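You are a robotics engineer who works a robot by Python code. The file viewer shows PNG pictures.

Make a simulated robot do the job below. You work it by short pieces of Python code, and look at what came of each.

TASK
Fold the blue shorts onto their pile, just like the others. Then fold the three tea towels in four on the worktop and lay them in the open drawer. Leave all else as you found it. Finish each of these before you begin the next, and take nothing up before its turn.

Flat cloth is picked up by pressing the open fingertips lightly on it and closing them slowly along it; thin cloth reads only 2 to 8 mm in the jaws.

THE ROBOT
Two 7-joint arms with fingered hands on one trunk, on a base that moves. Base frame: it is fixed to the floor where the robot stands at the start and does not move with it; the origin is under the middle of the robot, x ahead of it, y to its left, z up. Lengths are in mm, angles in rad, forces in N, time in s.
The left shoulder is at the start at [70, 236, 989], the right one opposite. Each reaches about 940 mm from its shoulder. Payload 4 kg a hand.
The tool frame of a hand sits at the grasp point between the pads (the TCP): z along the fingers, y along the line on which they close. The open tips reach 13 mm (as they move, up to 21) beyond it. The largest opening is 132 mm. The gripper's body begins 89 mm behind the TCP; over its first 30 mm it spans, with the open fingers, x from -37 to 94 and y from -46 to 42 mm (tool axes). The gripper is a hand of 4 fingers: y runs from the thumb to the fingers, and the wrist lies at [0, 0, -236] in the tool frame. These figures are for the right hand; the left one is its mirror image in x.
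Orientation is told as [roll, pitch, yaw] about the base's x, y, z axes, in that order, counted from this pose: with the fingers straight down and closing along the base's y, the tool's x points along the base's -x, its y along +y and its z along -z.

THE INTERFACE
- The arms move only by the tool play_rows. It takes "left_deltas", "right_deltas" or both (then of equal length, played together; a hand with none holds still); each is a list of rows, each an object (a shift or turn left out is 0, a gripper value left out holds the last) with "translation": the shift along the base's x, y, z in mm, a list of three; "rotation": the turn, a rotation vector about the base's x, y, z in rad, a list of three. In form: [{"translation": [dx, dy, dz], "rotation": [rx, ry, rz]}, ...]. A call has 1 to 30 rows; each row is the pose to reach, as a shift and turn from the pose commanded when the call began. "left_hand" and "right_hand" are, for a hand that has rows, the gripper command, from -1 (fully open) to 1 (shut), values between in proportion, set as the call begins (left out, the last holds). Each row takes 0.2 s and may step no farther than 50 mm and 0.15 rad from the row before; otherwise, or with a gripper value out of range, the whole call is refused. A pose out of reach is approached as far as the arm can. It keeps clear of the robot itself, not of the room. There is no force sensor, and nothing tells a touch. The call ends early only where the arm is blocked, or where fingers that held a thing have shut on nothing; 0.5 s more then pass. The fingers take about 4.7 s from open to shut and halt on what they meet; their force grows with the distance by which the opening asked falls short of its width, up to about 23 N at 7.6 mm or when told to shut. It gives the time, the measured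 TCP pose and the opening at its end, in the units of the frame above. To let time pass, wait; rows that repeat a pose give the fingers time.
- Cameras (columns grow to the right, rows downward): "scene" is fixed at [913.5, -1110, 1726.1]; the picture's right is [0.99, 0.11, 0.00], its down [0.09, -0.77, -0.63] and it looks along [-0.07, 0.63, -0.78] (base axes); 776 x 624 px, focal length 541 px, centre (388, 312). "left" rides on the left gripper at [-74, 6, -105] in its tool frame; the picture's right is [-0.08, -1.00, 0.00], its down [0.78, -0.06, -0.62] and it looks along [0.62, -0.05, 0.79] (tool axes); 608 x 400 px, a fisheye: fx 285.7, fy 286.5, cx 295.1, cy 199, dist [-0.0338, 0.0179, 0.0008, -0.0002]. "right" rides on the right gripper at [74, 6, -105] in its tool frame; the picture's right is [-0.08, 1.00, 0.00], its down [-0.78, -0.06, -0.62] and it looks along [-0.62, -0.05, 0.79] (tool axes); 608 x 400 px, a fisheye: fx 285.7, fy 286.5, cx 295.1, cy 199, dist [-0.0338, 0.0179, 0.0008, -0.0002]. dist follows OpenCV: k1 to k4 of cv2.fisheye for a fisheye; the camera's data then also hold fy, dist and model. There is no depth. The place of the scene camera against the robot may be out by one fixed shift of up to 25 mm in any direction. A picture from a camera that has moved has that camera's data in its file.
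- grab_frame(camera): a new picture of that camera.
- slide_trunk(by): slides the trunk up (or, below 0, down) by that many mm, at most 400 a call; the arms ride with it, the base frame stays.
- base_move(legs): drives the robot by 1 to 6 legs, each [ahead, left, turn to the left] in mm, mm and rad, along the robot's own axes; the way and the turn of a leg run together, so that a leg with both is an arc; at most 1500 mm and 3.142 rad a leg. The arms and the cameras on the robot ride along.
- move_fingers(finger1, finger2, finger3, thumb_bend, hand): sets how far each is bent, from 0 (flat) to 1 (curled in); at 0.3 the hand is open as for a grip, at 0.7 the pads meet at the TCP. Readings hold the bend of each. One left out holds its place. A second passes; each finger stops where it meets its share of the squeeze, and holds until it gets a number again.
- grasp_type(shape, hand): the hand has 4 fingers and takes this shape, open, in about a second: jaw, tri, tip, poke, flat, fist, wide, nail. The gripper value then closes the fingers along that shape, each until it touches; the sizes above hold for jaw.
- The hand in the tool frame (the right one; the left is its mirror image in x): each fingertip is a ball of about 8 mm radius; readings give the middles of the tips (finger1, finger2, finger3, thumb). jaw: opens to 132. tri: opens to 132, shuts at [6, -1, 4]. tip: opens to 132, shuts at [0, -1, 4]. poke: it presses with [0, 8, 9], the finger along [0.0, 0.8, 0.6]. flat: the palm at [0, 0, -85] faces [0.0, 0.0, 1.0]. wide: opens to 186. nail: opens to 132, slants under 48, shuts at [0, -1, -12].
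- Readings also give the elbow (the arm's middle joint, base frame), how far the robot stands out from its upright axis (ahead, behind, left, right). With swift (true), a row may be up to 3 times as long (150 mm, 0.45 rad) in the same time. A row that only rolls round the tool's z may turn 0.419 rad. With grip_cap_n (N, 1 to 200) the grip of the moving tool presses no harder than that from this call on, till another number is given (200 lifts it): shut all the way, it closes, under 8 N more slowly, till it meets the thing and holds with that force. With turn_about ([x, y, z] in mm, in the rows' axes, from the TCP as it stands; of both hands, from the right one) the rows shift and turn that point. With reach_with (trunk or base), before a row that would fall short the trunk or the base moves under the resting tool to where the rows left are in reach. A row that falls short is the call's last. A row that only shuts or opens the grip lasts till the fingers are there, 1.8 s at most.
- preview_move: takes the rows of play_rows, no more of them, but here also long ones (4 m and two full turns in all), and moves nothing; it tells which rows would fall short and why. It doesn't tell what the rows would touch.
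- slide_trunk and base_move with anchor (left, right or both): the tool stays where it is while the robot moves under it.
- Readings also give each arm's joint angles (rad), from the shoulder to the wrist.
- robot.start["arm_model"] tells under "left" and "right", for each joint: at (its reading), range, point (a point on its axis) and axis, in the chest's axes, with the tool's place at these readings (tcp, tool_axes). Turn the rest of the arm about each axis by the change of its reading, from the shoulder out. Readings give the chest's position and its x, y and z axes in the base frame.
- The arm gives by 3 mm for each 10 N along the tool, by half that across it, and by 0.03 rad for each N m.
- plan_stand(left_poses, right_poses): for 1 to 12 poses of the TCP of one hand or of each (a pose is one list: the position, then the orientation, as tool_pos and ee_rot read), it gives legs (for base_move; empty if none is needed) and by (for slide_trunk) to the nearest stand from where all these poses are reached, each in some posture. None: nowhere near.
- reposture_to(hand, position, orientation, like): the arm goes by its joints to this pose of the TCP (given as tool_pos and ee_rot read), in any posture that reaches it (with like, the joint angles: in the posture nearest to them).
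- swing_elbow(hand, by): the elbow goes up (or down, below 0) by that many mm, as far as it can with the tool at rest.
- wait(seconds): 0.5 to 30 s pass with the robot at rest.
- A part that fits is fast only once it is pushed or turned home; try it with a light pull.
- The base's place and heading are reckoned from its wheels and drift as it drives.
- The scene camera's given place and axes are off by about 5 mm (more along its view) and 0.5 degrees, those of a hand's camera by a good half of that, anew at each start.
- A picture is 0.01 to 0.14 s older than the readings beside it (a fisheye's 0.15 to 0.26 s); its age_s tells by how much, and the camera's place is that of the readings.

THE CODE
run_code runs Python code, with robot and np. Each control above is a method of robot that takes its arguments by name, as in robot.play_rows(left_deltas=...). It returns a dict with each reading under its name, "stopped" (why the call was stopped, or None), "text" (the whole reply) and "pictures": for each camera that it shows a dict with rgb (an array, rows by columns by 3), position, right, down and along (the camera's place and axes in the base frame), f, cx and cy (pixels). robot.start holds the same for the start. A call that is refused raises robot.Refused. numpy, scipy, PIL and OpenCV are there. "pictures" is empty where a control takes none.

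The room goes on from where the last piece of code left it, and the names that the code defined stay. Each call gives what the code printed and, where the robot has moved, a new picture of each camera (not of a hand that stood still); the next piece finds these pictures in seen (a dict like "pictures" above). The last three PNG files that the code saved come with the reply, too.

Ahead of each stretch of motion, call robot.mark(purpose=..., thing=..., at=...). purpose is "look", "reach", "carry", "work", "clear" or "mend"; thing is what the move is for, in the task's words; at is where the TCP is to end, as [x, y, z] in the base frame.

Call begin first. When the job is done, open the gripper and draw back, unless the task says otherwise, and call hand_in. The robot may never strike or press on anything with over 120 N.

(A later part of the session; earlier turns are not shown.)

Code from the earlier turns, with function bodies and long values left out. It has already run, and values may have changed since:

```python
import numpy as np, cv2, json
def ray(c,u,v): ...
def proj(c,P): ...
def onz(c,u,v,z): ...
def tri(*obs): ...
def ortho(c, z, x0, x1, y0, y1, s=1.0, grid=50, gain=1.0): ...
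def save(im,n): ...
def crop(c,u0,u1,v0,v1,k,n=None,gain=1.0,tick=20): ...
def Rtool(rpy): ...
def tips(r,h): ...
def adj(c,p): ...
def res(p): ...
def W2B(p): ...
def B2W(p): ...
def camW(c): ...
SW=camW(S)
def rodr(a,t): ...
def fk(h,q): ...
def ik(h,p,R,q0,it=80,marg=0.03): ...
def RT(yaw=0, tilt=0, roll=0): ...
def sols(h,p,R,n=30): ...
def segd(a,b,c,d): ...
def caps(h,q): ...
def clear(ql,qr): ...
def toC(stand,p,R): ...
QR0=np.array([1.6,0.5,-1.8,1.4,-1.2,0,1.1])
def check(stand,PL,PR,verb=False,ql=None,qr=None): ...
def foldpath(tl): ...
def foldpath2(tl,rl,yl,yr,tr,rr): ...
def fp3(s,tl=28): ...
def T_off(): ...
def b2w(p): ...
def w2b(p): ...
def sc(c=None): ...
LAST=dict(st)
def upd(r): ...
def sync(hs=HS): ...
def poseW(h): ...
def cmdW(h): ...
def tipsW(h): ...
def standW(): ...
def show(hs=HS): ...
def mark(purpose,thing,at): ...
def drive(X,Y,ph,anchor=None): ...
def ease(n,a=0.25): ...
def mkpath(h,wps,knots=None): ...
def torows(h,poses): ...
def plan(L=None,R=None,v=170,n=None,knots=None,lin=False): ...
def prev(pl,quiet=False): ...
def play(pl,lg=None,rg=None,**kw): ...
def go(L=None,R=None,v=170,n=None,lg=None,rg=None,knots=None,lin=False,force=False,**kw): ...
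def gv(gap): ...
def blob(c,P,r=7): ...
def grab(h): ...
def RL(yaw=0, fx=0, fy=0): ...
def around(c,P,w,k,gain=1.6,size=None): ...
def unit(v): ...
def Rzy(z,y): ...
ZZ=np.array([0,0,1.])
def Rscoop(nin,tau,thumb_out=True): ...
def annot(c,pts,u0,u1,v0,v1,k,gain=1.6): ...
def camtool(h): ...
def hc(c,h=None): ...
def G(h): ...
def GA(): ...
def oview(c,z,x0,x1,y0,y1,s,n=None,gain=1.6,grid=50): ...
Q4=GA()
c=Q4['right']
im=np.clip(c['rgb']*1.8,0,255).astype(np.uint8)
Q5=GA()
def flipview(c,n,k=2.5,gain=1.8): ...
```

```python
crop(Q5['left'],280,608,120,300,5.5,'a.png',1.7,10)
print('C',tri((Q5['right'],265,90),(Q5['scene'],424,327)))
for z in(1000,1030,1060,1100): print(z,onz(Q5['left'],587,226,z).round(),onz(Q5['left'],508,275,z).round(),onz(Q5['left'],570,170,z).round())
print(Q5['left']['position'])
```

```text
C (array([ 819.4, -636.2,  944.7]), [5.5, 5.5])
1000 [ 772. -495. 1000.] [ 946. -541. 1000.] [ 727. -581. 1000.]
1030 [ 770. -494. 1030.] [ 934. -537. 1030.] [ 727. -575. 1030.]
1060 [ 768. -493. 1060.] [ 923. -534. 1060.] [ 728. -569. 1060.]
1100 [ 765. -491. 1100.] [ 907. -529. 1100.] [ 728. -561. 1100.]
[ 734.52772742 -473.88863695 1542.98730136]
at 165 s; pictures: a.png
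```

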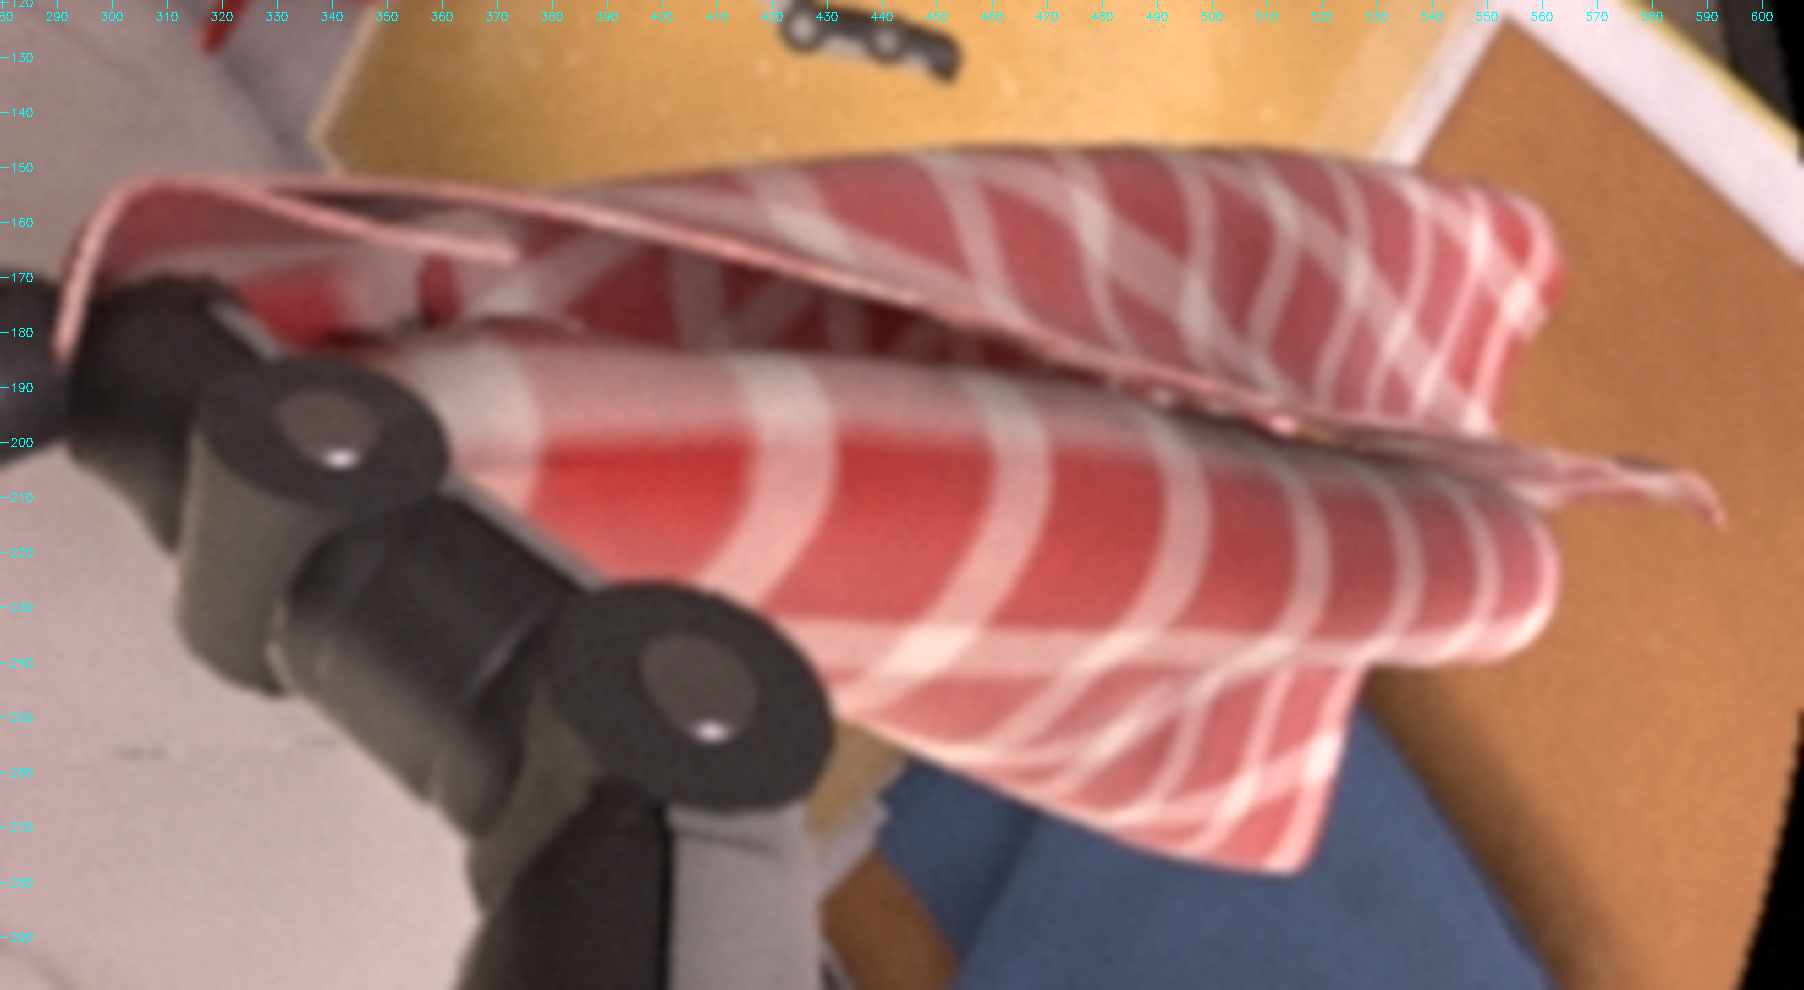

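```python
s0=standW()
for zc in(1258,1350,1440):
  for yaw,fx,fy in[(240,0,-35),(240,25,-25),(235,30,0),(230,45,0)]:
    q,e=ik('left',*toC((s0[0],s0[1],s0[2],zc),[820,-560,1450],RL(yaw,fx,fy)),LAST['left_joint angles'],it=200)
    print(zc,yaw,fx,fy,q.round(2),round(e))
```

```text
1258 240 0 -35 [ 2.53  0.23 -1.74  1.09 -1.44  1.16  2.21] 0
1258 240 25 -25 [ 2.58  0.31 -1.52  1.43 -1.44  0.63  2.52] 0
1258 235 30 0 [ 2.89 -0.07 -2.    1.23 -1.44  0.91  2.13] 0
1258 230 45 0 [ 2.86  0.08 -1.77  1.53 -1.43  0.51  2.3 ] 0
1350 240 0 -35 [ 2.23  0.42 -1.41  1.46 -1.38  0.8   2.43] 0
1350 240 25 -25 [ 2.33  0.4  -1.36  1.74 -1.43  0.39  2.7 ] 0
1350 235 30 0 [ 2.69  0.09 -1.76  1.58 -1.43  0.6   2.42] 0
1350 230 45 0 [ 2.69  0.14 -1.67  1.81 -1.43  0.31  2.54] 0
1440 240 0 -35 [ 2.04  0.51 -1.38  1.7  -1.27  0.63  2.54] 0
1440 240 25 -25 [ 2.17  0.46 -1.37  1.97 -1.36  0.22  2.82] 0
1440 235 30 0 [ 2.49  0.14 -1.66  1.8  -1.43  0.37  2.62] 0
1440 230 45 0 [ 2.55  0.13 -1.67  2.01 -1.41  0.14  2.75] 0
at 165 s; pictures: none, as the robot has not moved
```

```python
r=go([([800,-570,1455],RL(245,8,-33))],v=130);show()
Q6=GA()
crop(Q6['scene'],300,520,0,380,3,'a.png',1.7,20)
flipview(Q6['right'],'b.png')
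```

```text
left W [ 799.7 -569.  1456.3] cmd [ 800. -570. 1455.] z [ 0.14 -0.54 -0.83] y [ 0.9  -0.28  0.34] gap 0.3 q [ 2.6   0.35 -1.66  1.36 -1.26  1.    2.62]
right W [ 789.4 -829.1 1039.9] cmd [ 790. -830. 1040.] z [ 0.    0.87 -0.5 ] y [-1.    0.01  0.  ] gap 49.4 q [ 1.96  1.48 -2.1   1.82 -0.88  0.95 -0.93]
stand [ 335.5 -534.     0.8 1258.7] t 168.9
at 170 s; pictures: scene, left, a.png, b.png
```

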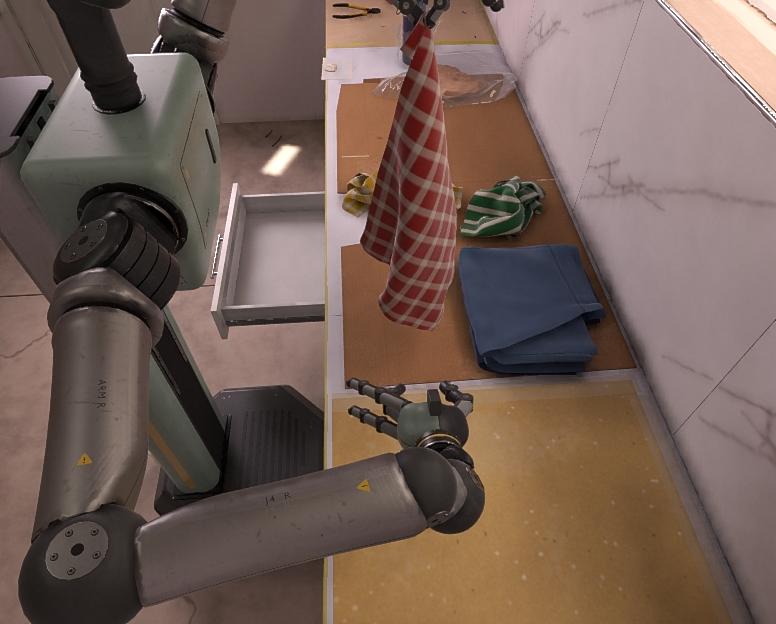

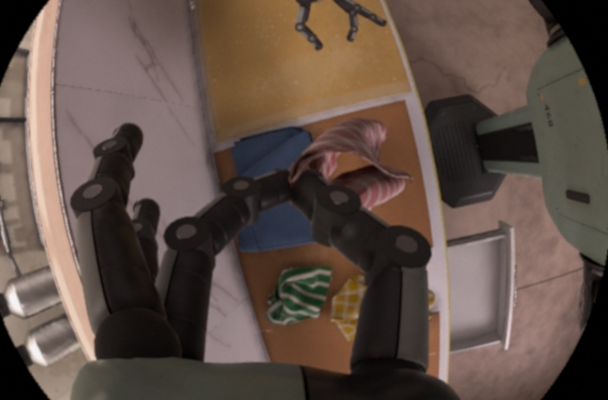

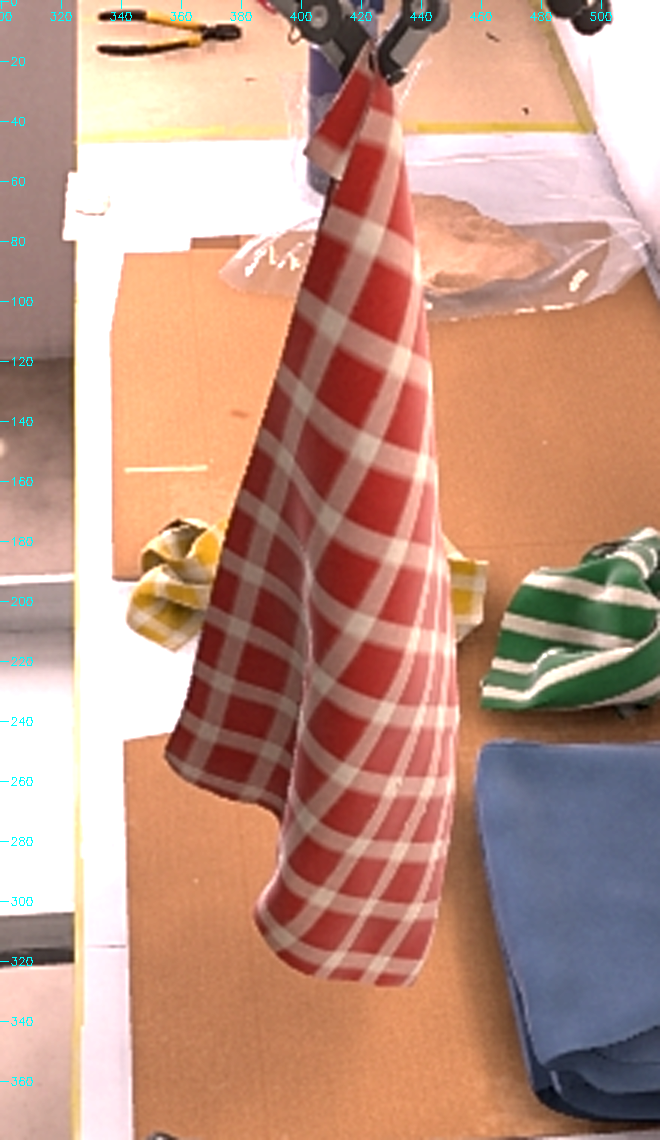

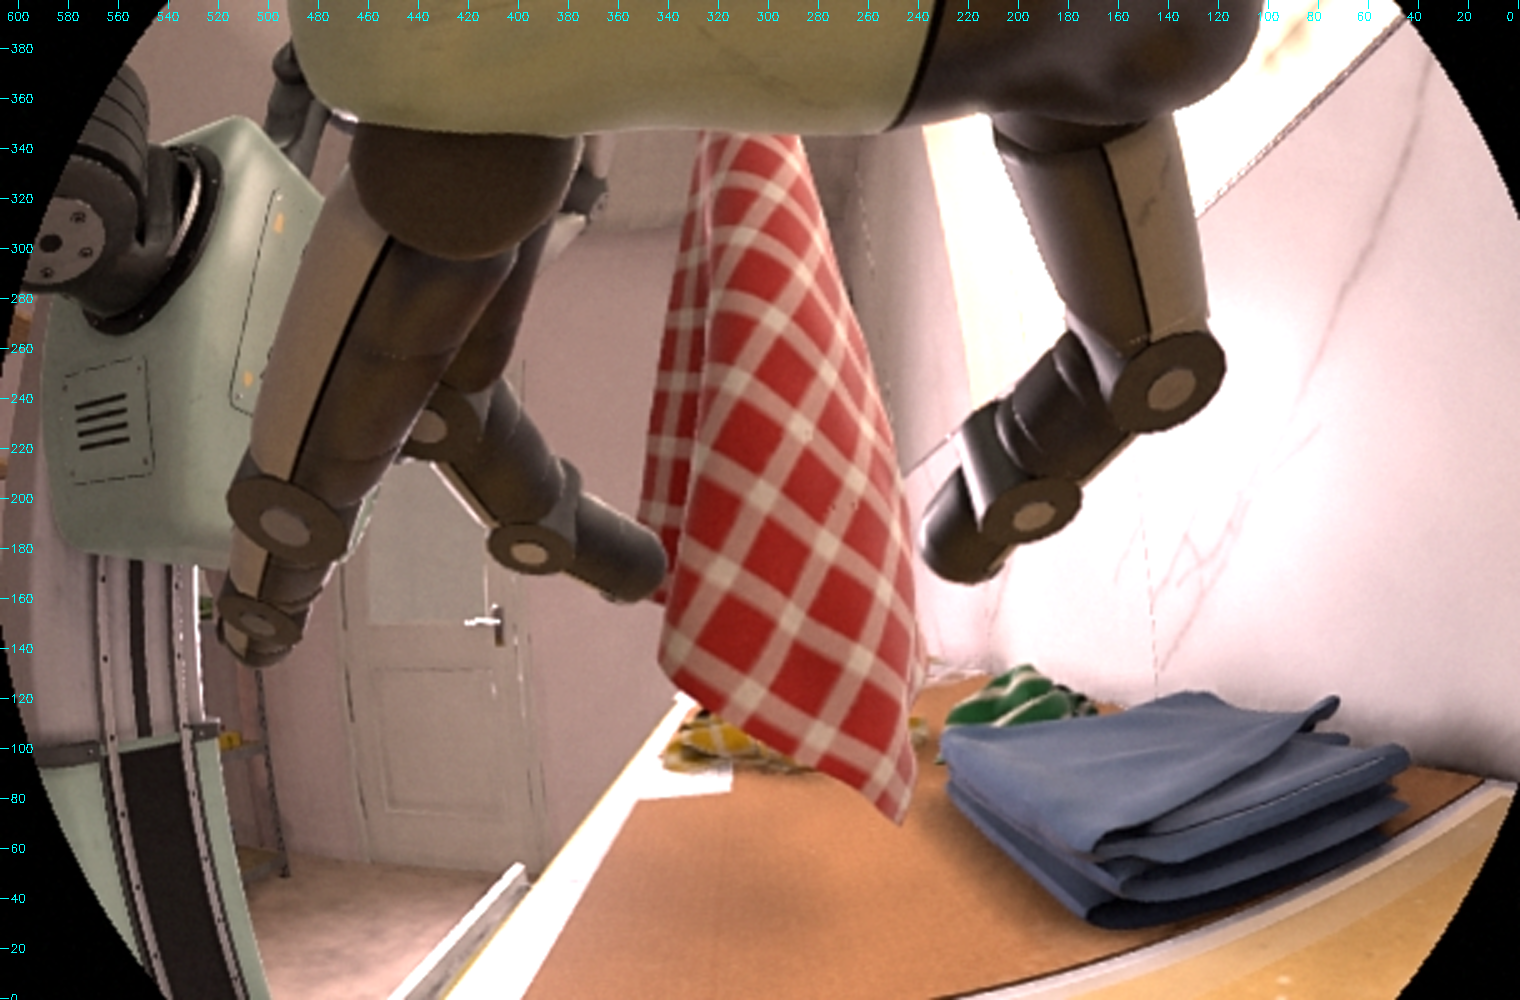

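```python
save(np.hstack([crop(Q6['left'],330,440,105,215,8,None,1.8,10),crop(Q6['scene'],330,440,180,290,8,None,1.7,10)]),'a.png')
print(tri((Q6['left'],412,178),(Q6['scene'],355,252)))
```

```text
(array([ 700.1, -523.8, 1034.8]), [5.0, 5.0])
at 170 s; pictures: a.png
```

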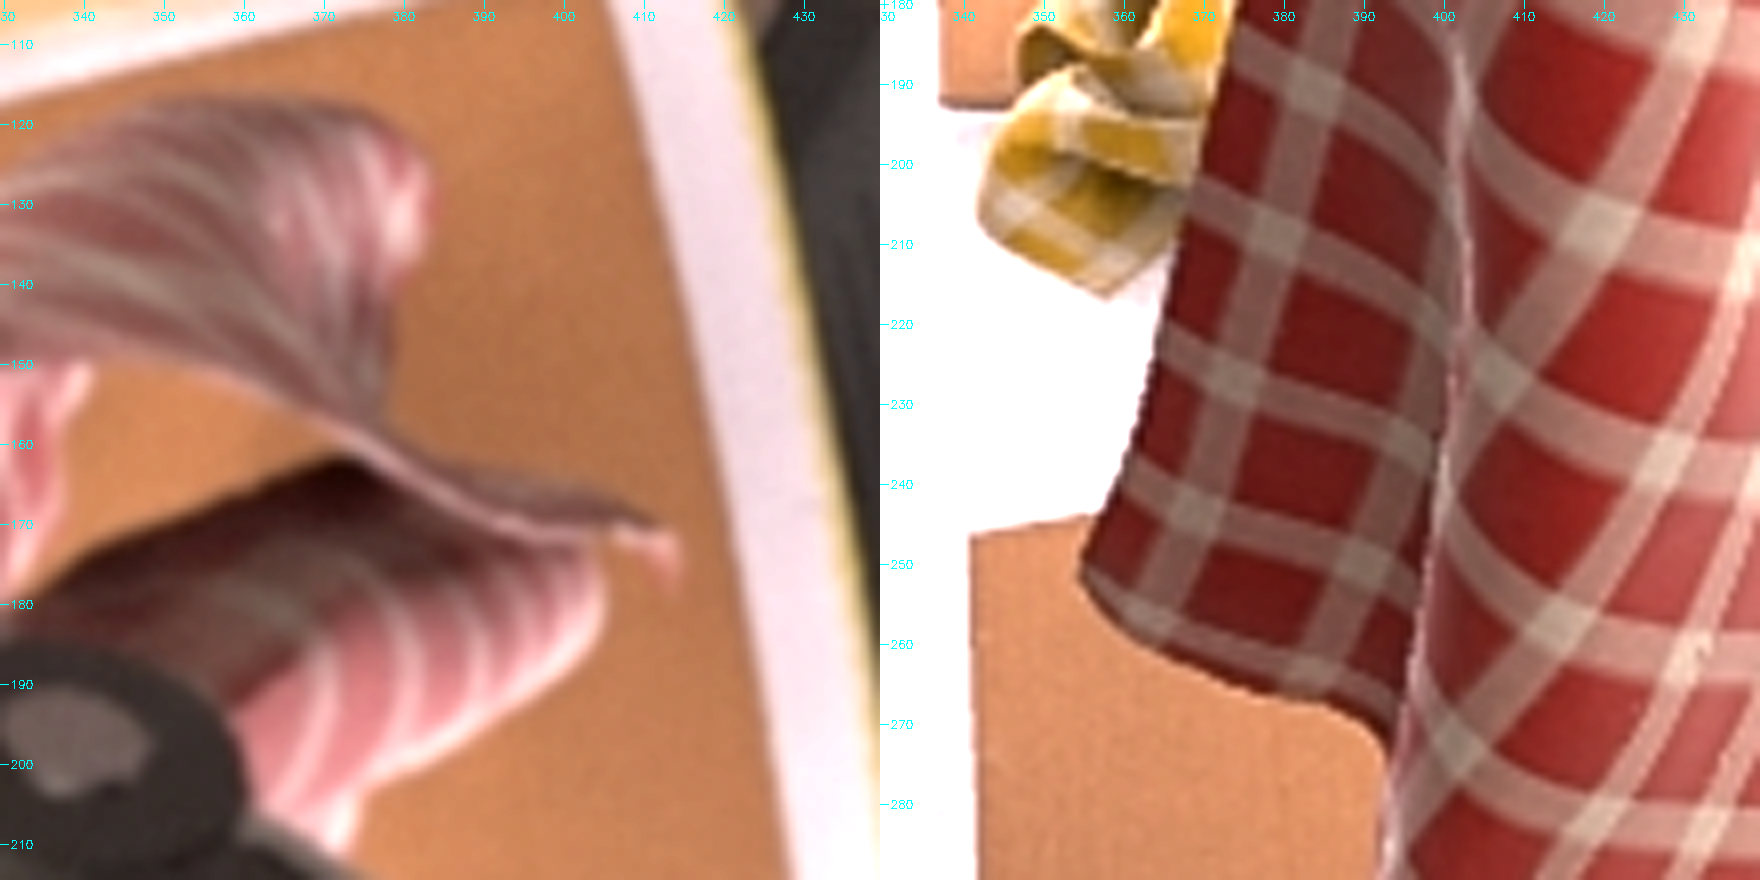

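```python
def Rh(az,lean,thumb_right=True):
    # fingers head along azimuth az, leaning by lean from straight down; closing axis level
    a=np.radians(az);t=np.radians(lean);d=np.array([np.cos(a),np.sin(a),0]);z=np.sin(t)*d-np.cos(t)*ZZ;y=np.array([-d[1],d[0],0])
    return Rzy(z,y if thumb_right else -y)
for p,R in[([880,-620,1480],RL(240,28,-10)),([880,-600,1480],RL(240,35,-15)),([870,-620,1475],RL(245,25,-20))]:
    print(p);prev(plan([(p,R)]))
s0=standW()
for az,lean,tr in[(15,55,True),(15,55,False),(15,70,True),(25,45,True),(25,45,False)]:
    q,e=ik('right',*toC(s0,[785,-620,1065],Rh(az,lean,tr)),QR0 if tr else QR0*[1,1,1,1,1,1,-2],it=200);print(az,lean,tr,q.round(2),round(e))
```

```text
[880, -620, 1480]
n 7 every row is in reach
[880, -600, 1480]
n 7 every row is in reach
[870, -620, 1475]
n 5 every row is in reach
15 55 True [ 2.02  0.36 -1.95  2.48 -1.44 -0.76  1.96] 56
15 55 False [ 2.02  0.36 -1.95  2.48 -1.44 -0.75 -1.18] 56
15 70 True [ 0.82  0.61 -1.15  2.48 -1.44 -1.68  0.99] 61
25 45 True [ 1.66  0.74 -1.43  2.48 -1.44 -0.5   1.28] 36
25 45 False [ 1.66  0.74 -1.43  2.48 -1.44 -0.5  -1.86] 36
at 170 s; pictures: scene
```

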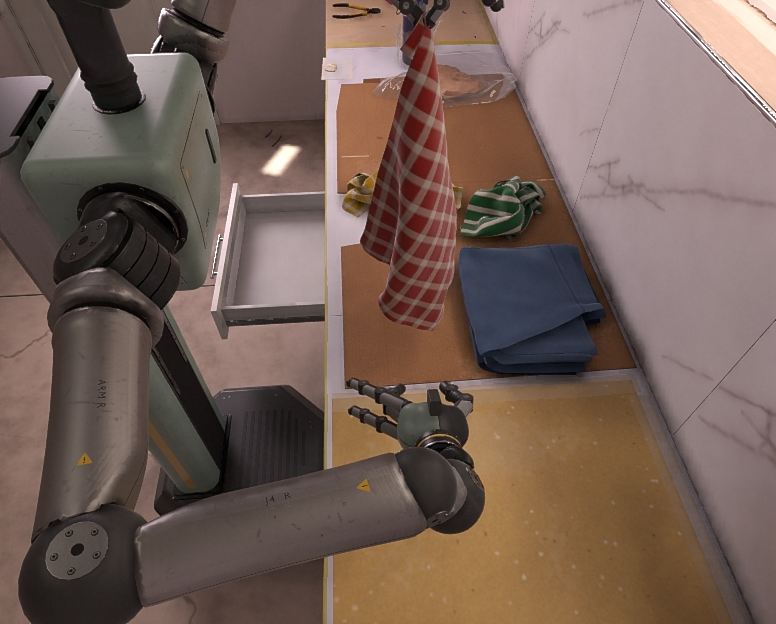

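```python
s1=s0.copy();s1[3]=1410
for pl_,Rl in[([870,-600,1470],RL(245,25,-5)),([870,-600,1470],RL(245,20,5)),([870,-600,1470],RL(255,20,-10))]:
    ql,e=ik('left',*toC(s1,pl_,Rl),LAST['left_joint angles'],it=200);print(ql.round(2),round(e))
for az,lean,tr in[(15,55,True),(15,55,False),(25,55,True),(35,55,True),(35,55,False),(35,70,True)]:
    q,e=ik('right',*toC(s1,[775,-620,1050],Rh(az,lean,tr)),QR0 if tr else QR0*[1,1,1,1,1,1,-2],it=200);print(az,lean,tr,q.round(2),round(e),round(clear(ql,q)),fk('right',q)[2][3].round())
```

```text
[ 2.59  0.   -1.88  1.42 -1.25  0.64  2.62] 0
[ 2.66 -0.24 -2.09  1.17 -1.34  0.91  2.38] 0
[ 2.52  0.05 -1.82  1.38 -1.28  0.67  2.76] 0
15 55 True [ 1.49  0.52 -2.2   2.42 -0.96 -1.48  1.37] 0 232 [ 379. -387.  -41.]
15 55 False [ 1.53  0.51 -2.24  2.42 -0.88 -1.48 -1.8 ] 0 229 [ 382. -383.  -32.]
25 55 True [ 1.28  0.8  -2.44  2.42  1.04 -1.03 -0.75] 0 321 [ 306. -471.  -96.]
35 55 True [ 1.11  1.08 -2.06  2.41  0.39 -0.8  -0.54] 0 319 [ 230. -529.  -95.]
35 55 False [ 1.76  0.75 -2.54  2.42  0.13 -0.93 -2.97] 40 248 [ 333. -460.   27.]
35 70 True [ 0.95  1.01 -2.19  2.31  0.94 -0.49 -0.91] 0 341 [ 224. -517. -134.]
at 170 s; pictures: none, as the robot has not moved
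```

```python
r=upd(robot.slide_trunk(by=150,anchor='both'));sync();print(r['stopped'])
mark('reach','red tea towel',[800,-590,1060])
r=go([([895,-570,1482],RL(250,22,-2))],[([755,-740,1110],Rh(55,55,False))],v=150,rg=gv(50));show()
robot.wait(seconds=1)
Q7=GA()
crop(Q7['scene'],330,580,0,380,3,'a.png',1.7,20)
crop(Q7['right'],100,520,0,360,3,'b.png',1.9,20)
```

```text
None
n 36 right hand would fall short: row 25, 26, 27, 28, 29, 30 (row 25: joint 2, 7 at its end (1 is at the shoulder); short by 3.0 mm and 0.07 rad; another posture of the arm reaches the last pose; with reach_with the robot looks for a place from which the rows are in reach)
Traceback (most recent call last):
  File "code77", line 4, in <module>
    r=go([([895,-570,1482],RL(250,22,-2))],[([755,-740,1110],Rh(55,55,False))],v=150,rg=gv(50));show()
  File "code15", line 53, in go
    if not force and not prev(pl,True): raise RuntimeError('would fall short')
                                        ^^^^^^^^^^^^^^^^^^^^^^^^^^^^^^^^^^^^^^
RuntimeError: would fall short
at 174 s; pictures: scene
```

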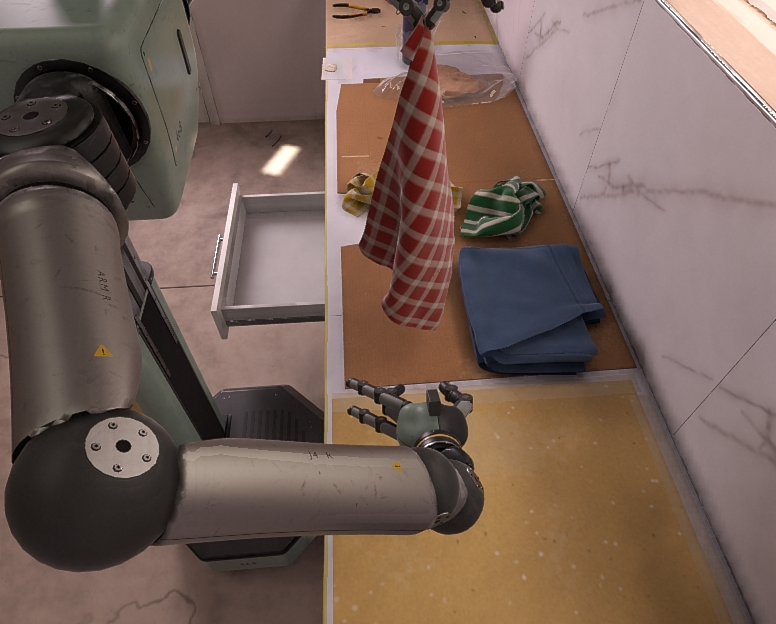

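```python
r=go([([895,-570,1482],RL(250,22,-2))],[([755,-735,1100],Rh(58,55,True))],v=130,rg=gv(50));show()
robot.wait(seconds=1)
Q7=GA()
crop(Q7['scene'],330,580,0,380,3,'a.png',1.7,20)
flipview(Q7['right'],'b.png')
crop(Q7['left'],220,420,80,260,5,'c.png',1.9,10)
```

```text
left W [ 894.5 -569.2 1483.2] cmd [ 895. -570. 1482.] z [ 0.37 -0.03 -0.93] y [ 0.87 -0.33  0.36] gap 0.3 q [ 2.62 -0.02 -2.    1.3  -1.3   0.77  2.52]
right W [ 754.4 -734.3 1101. ] cmd [ 755. -735. 1100.] z [ 0.43  0.69 -0.58] y [-0.85  0.53 -0.  ] gap 49.4 q [ 1.65  1.65 -2.16  2.38 -0.32  0.04 -0.5 ]
stand [ 335.5 -534.     0.8 1409. ] t 176.0
at 179 s; pictures: scene, right, left, a.png, b.png, c.png
```

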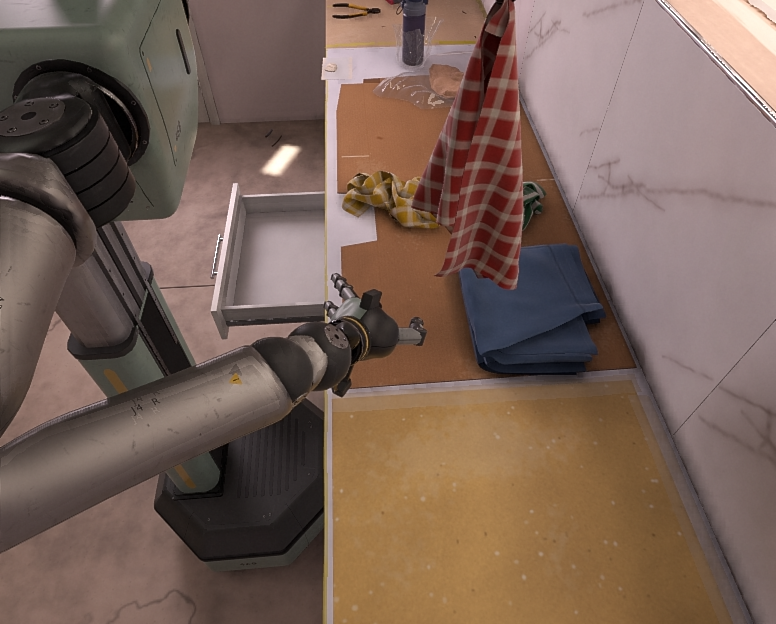

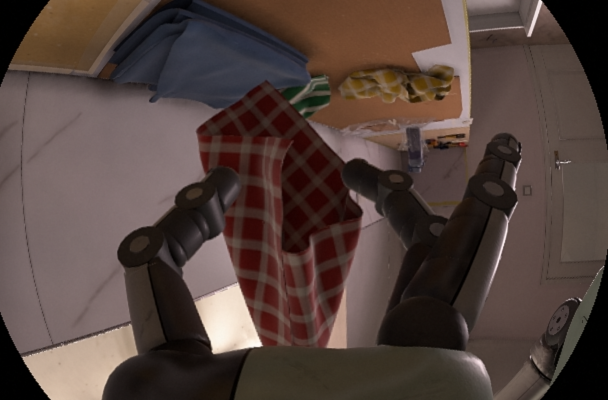

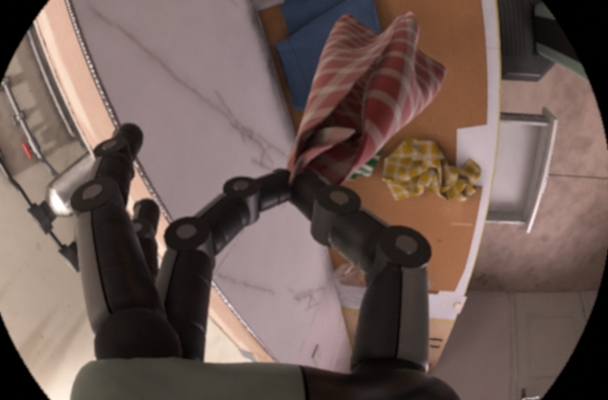

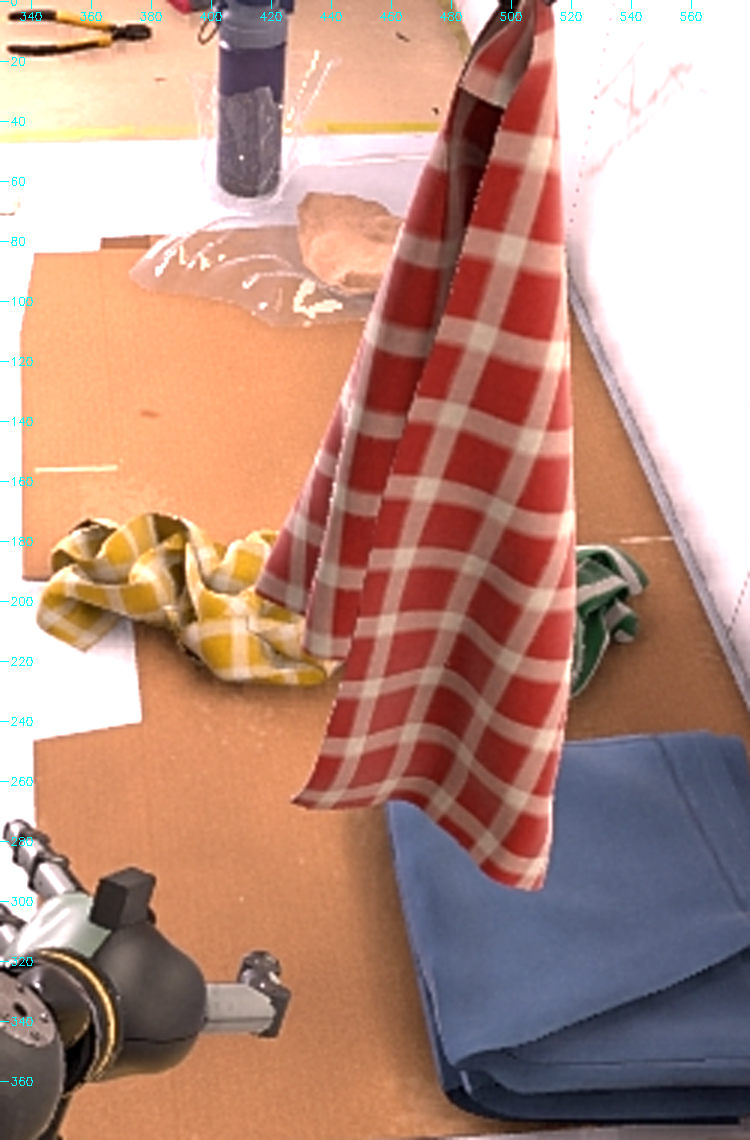

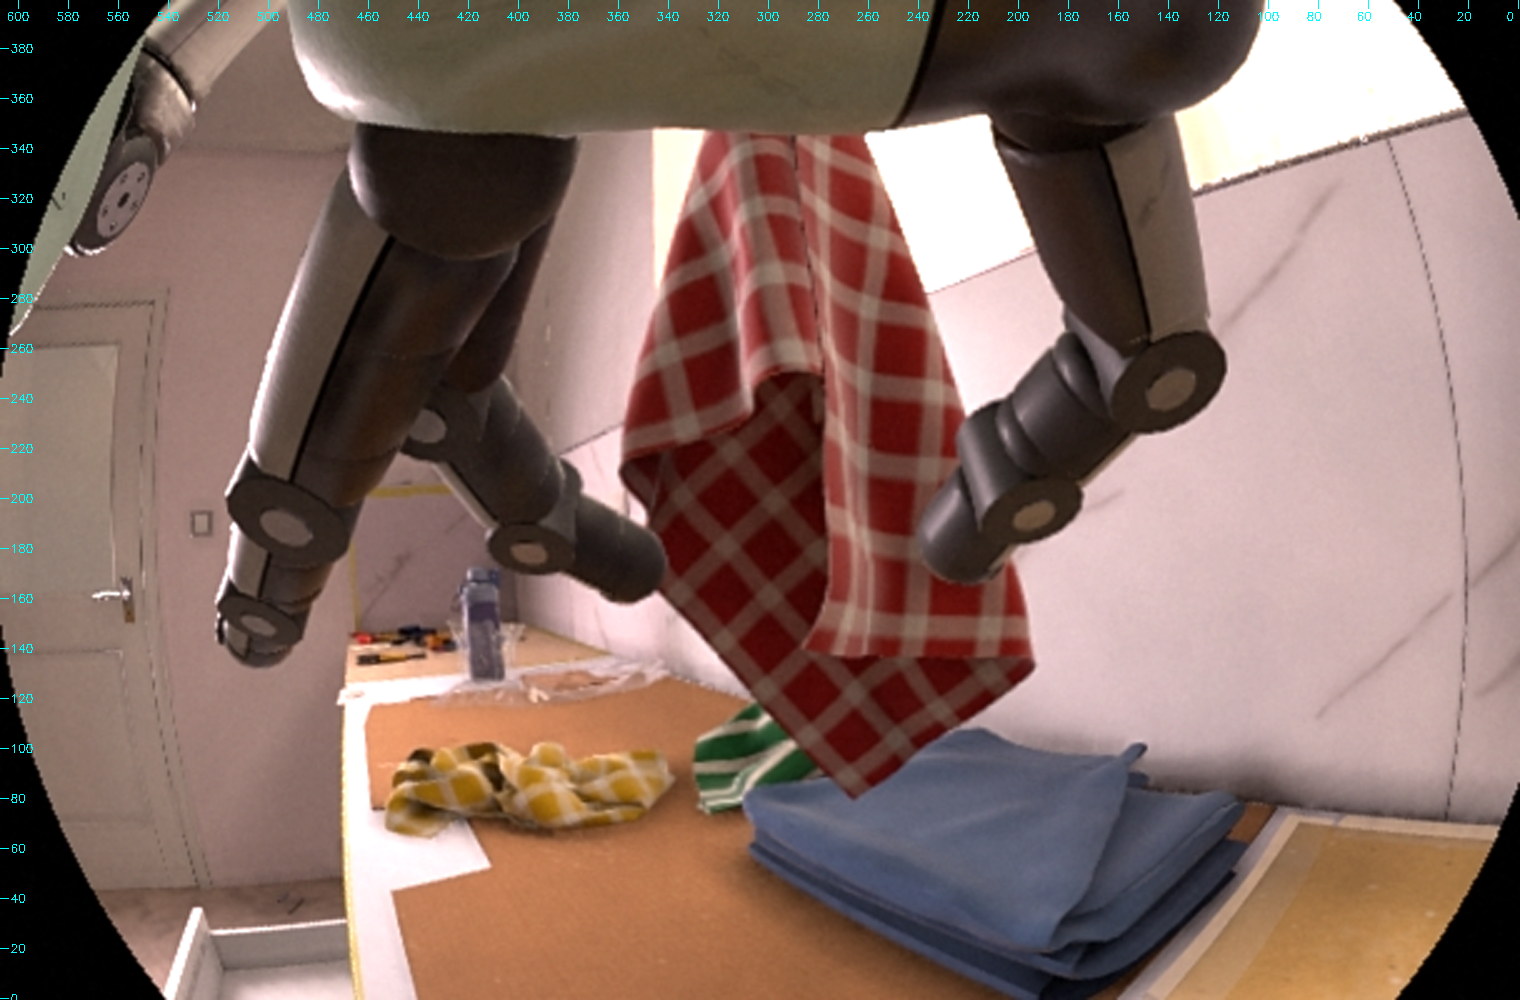

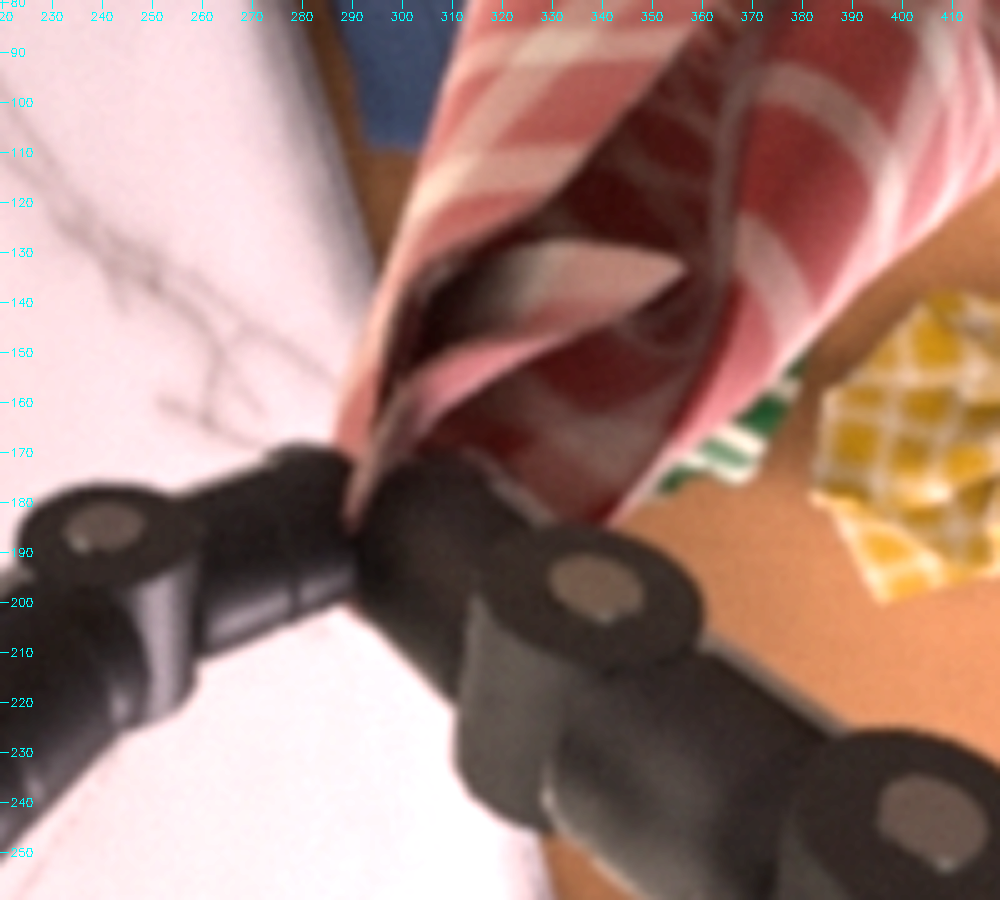

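```python
s_,r_,l_=Q7['scene'],Q7['right'],Q7['left']
print('B',tri((s_,427,267),(r_,286,139)),tri((s_,427,267),(r_,286,139),(l_,411,13)))
save(np.hstack([crop(r_,220,320,115,215,8,None,2,10),crop(s_,410,510,200,300,8,None,1.7,10)]),'a.png')
```

```text
B (array([ 827. , -612.3, 1062.6]), [15.5, 15.5]) (array([ 829. , -616.3, 1064. ]), [18.5, 12.7, 6.7])
at 179 s; pictures: a.png
```

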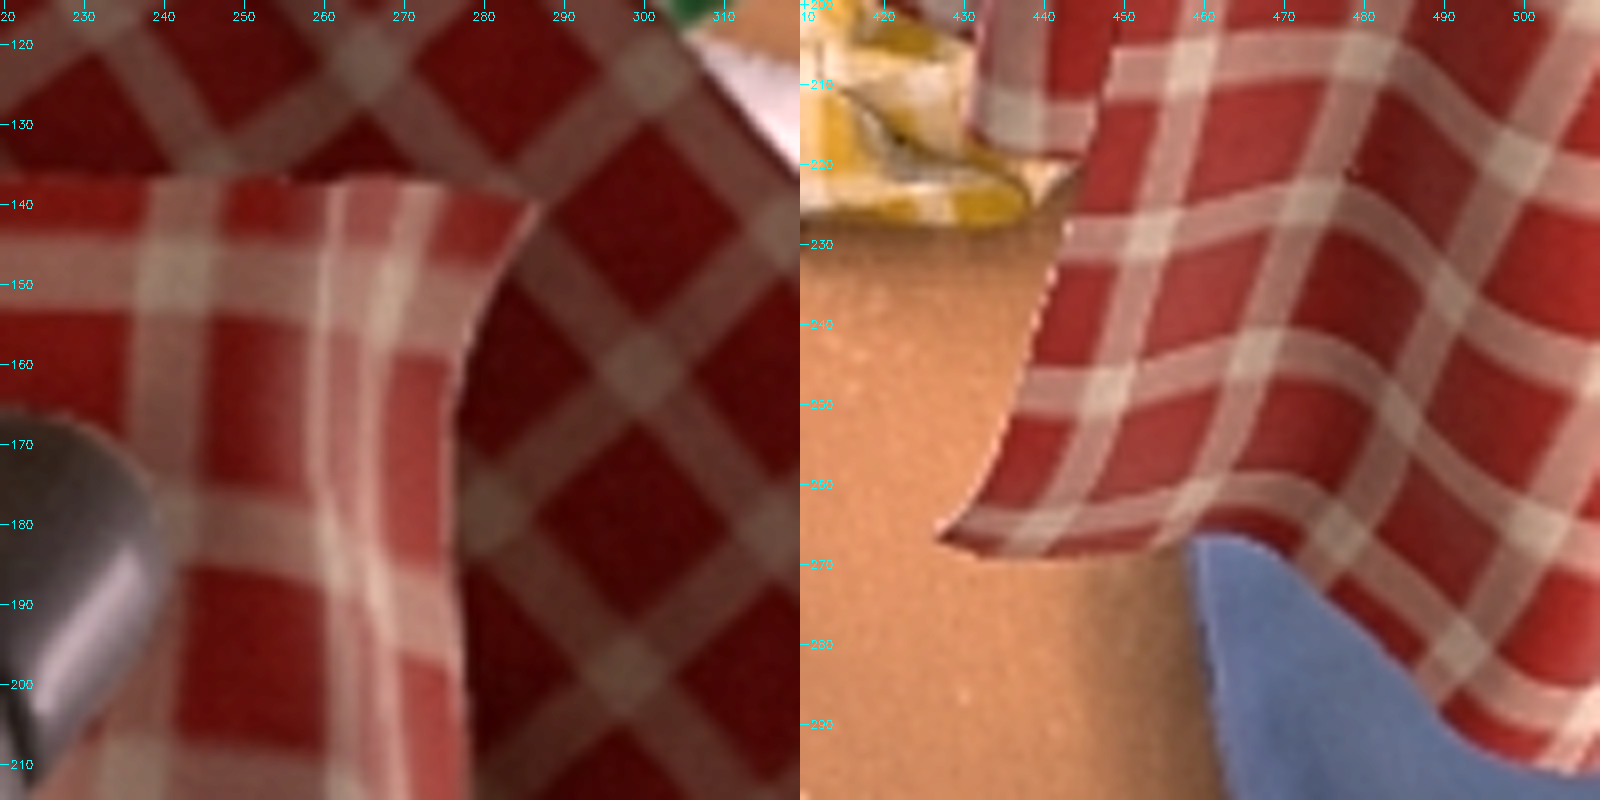

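```python
ims=[]
for i in range(3):
    s_=G('scene');r_=G('right')
    ims.append(np.vstack([crop(r_,240,340,100,190,5,None,2,10),crop(s_,400,500,210,300,5,None,1.7,10)]))
save(np.hstack(ims),'a.png')
```

```text
at 182 s; pictures: a.png
```

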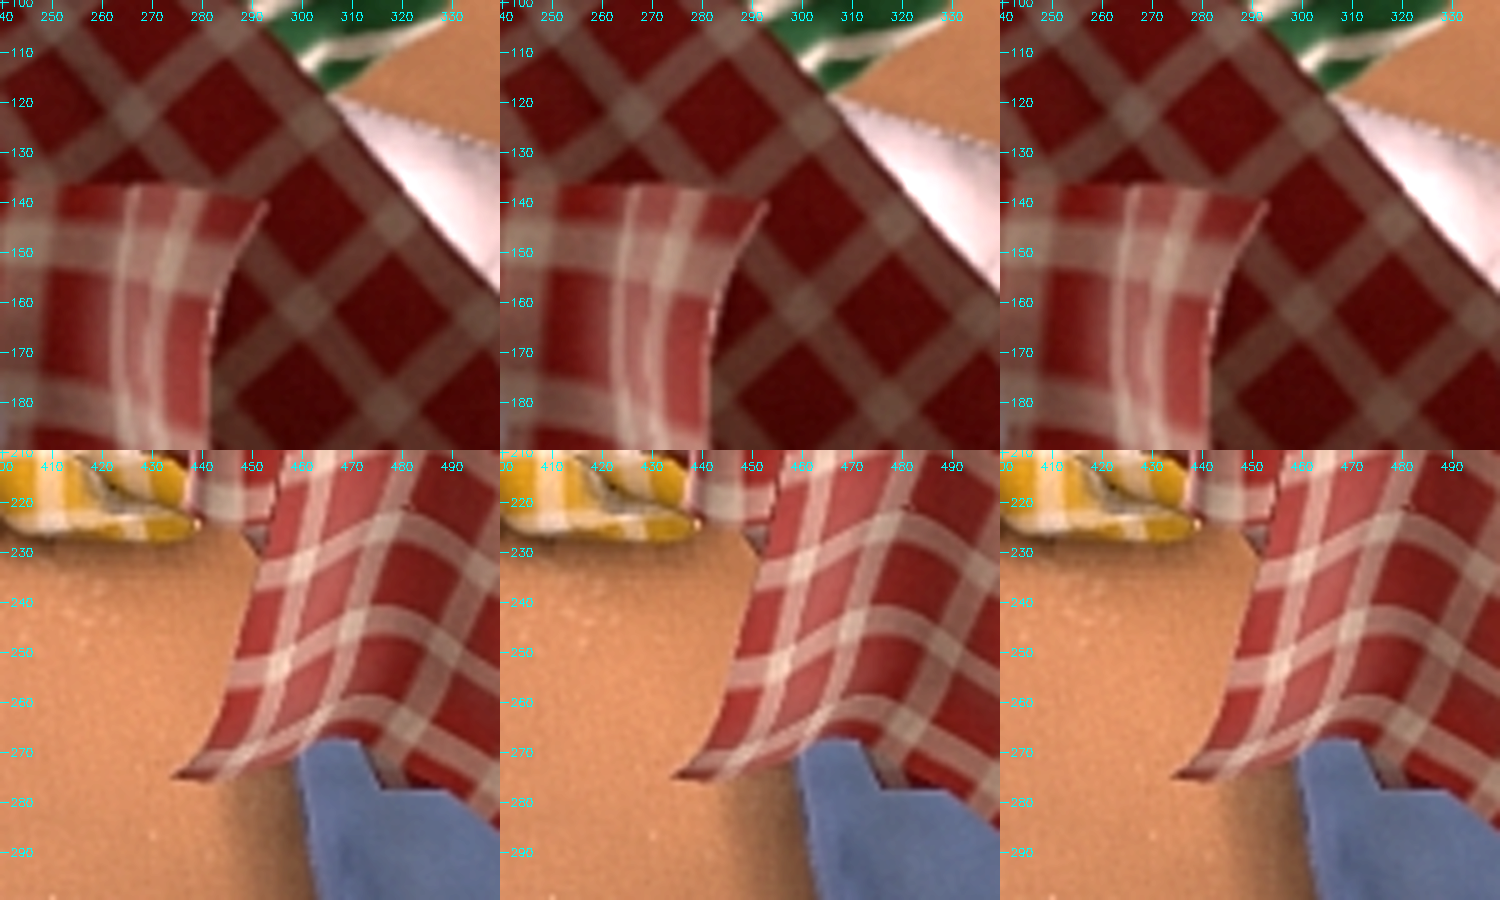

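```python
l_=G('left')
print('B',tri((s_,434,275),(r_,293,140)))
print('c00',tri((s_,447,271),(r_,274,151)),'c01',tri((s_,455,252),(r_,271,187)),'c10',tri((s_,463,263),(r_,265,149)))
print('A',tri((s_,452,231),(r_,280,231)))
print(proj(s_,tipsW('right')).round(1))
save(np.hstack([crop(l_,340,460,0,100,7,None,1.8,10),crop(s_,320,440,260,360,7,None,1.7,10)]),'a.png')
```

```text
B (array([ 829.9, -615.5, 1058.6]), [3.1, 3.1])
c00 (array([ 851.8, -617.2, 1067.3]), [4.0, 4.0]) c01 (array([ 863.6, -609.9, 1103.6]), [4.6, 4.6]) c10 (array([ 883.6, -593.1, 1059.5]), [4.0, 4.0])
A (array([ 855. , -609.5, 1150. ]), [5.1, 5.1])
[[330.8 308.6]
 [379.  309.1]
 [337.9 281.1]
 [418.7 325.2]]
at 182 s; pictures: a.png
```

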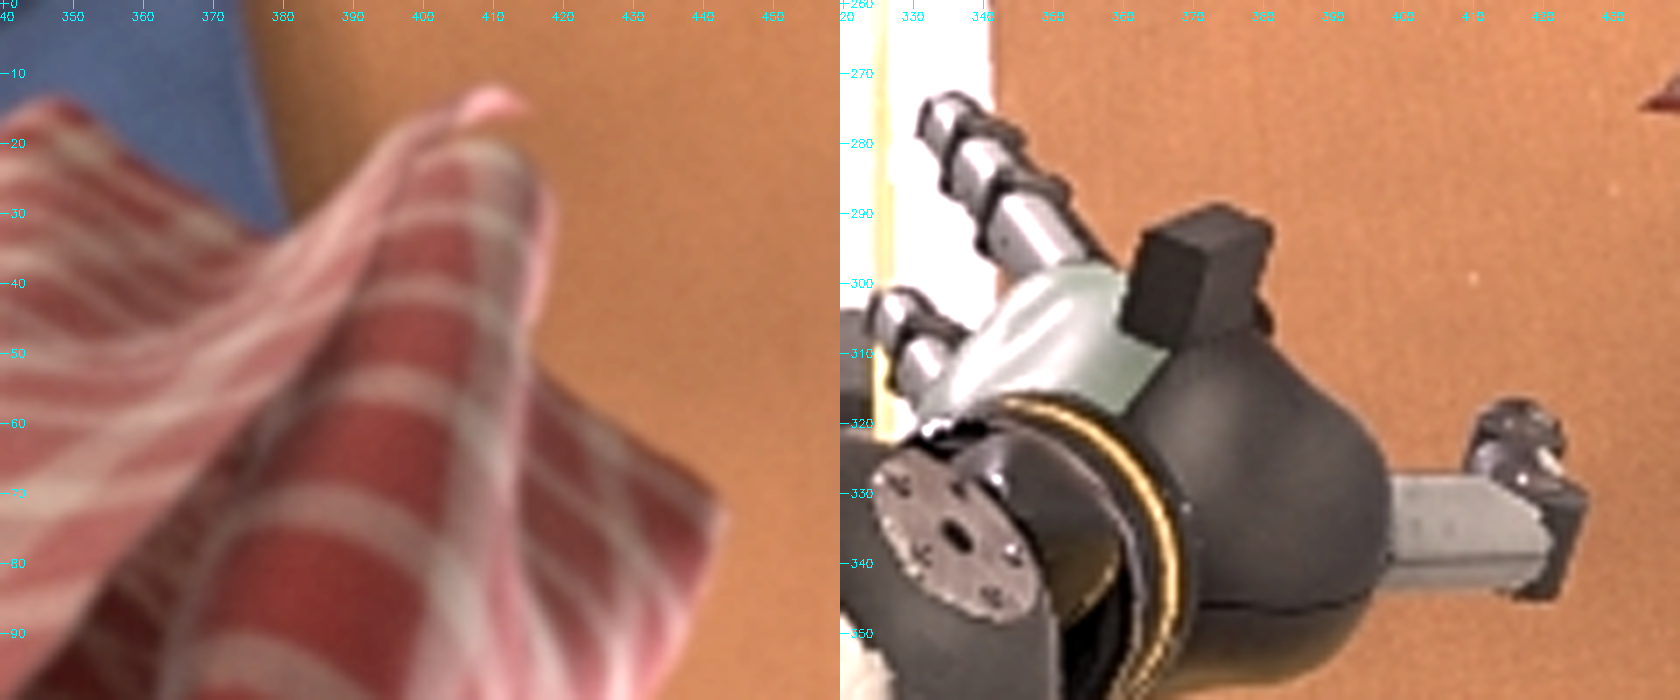

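```python
RB=Rh(42,58,True);pinB=np.array([850,-614,1072.]);r0_=r_
mark('reach','red tea towel',pinB)
r=go(R=[(pinB-48*RB[:,2],RB)],v=130);show(['right'])
r_=G('right');s_=G('scene')
save(np.hstack([annot(r_,[[832,-617,1058],[852,-617,1067],[864,-610,1104],[884,-593,1060]],200,380,80,260,5,2),crop(s_,380,480,220,320,9,None,1.7,10)]),'a.png')
```

```text
right W [ 819.1 -641.3 1098.5] cmd [ 819.7 -641.2 1097.4] z [ 0.63  0.57 -0.53] y [-0.67  0.74 -0.  ] gap 49.7 q [ 1.42  1.22 -2.09  2.4   0.06 -0.55 -0.29]
stand [ 335.5 -534.     0.8 1408.5] t 183.6
at 185 s; pictures: scene, right, a.png
```

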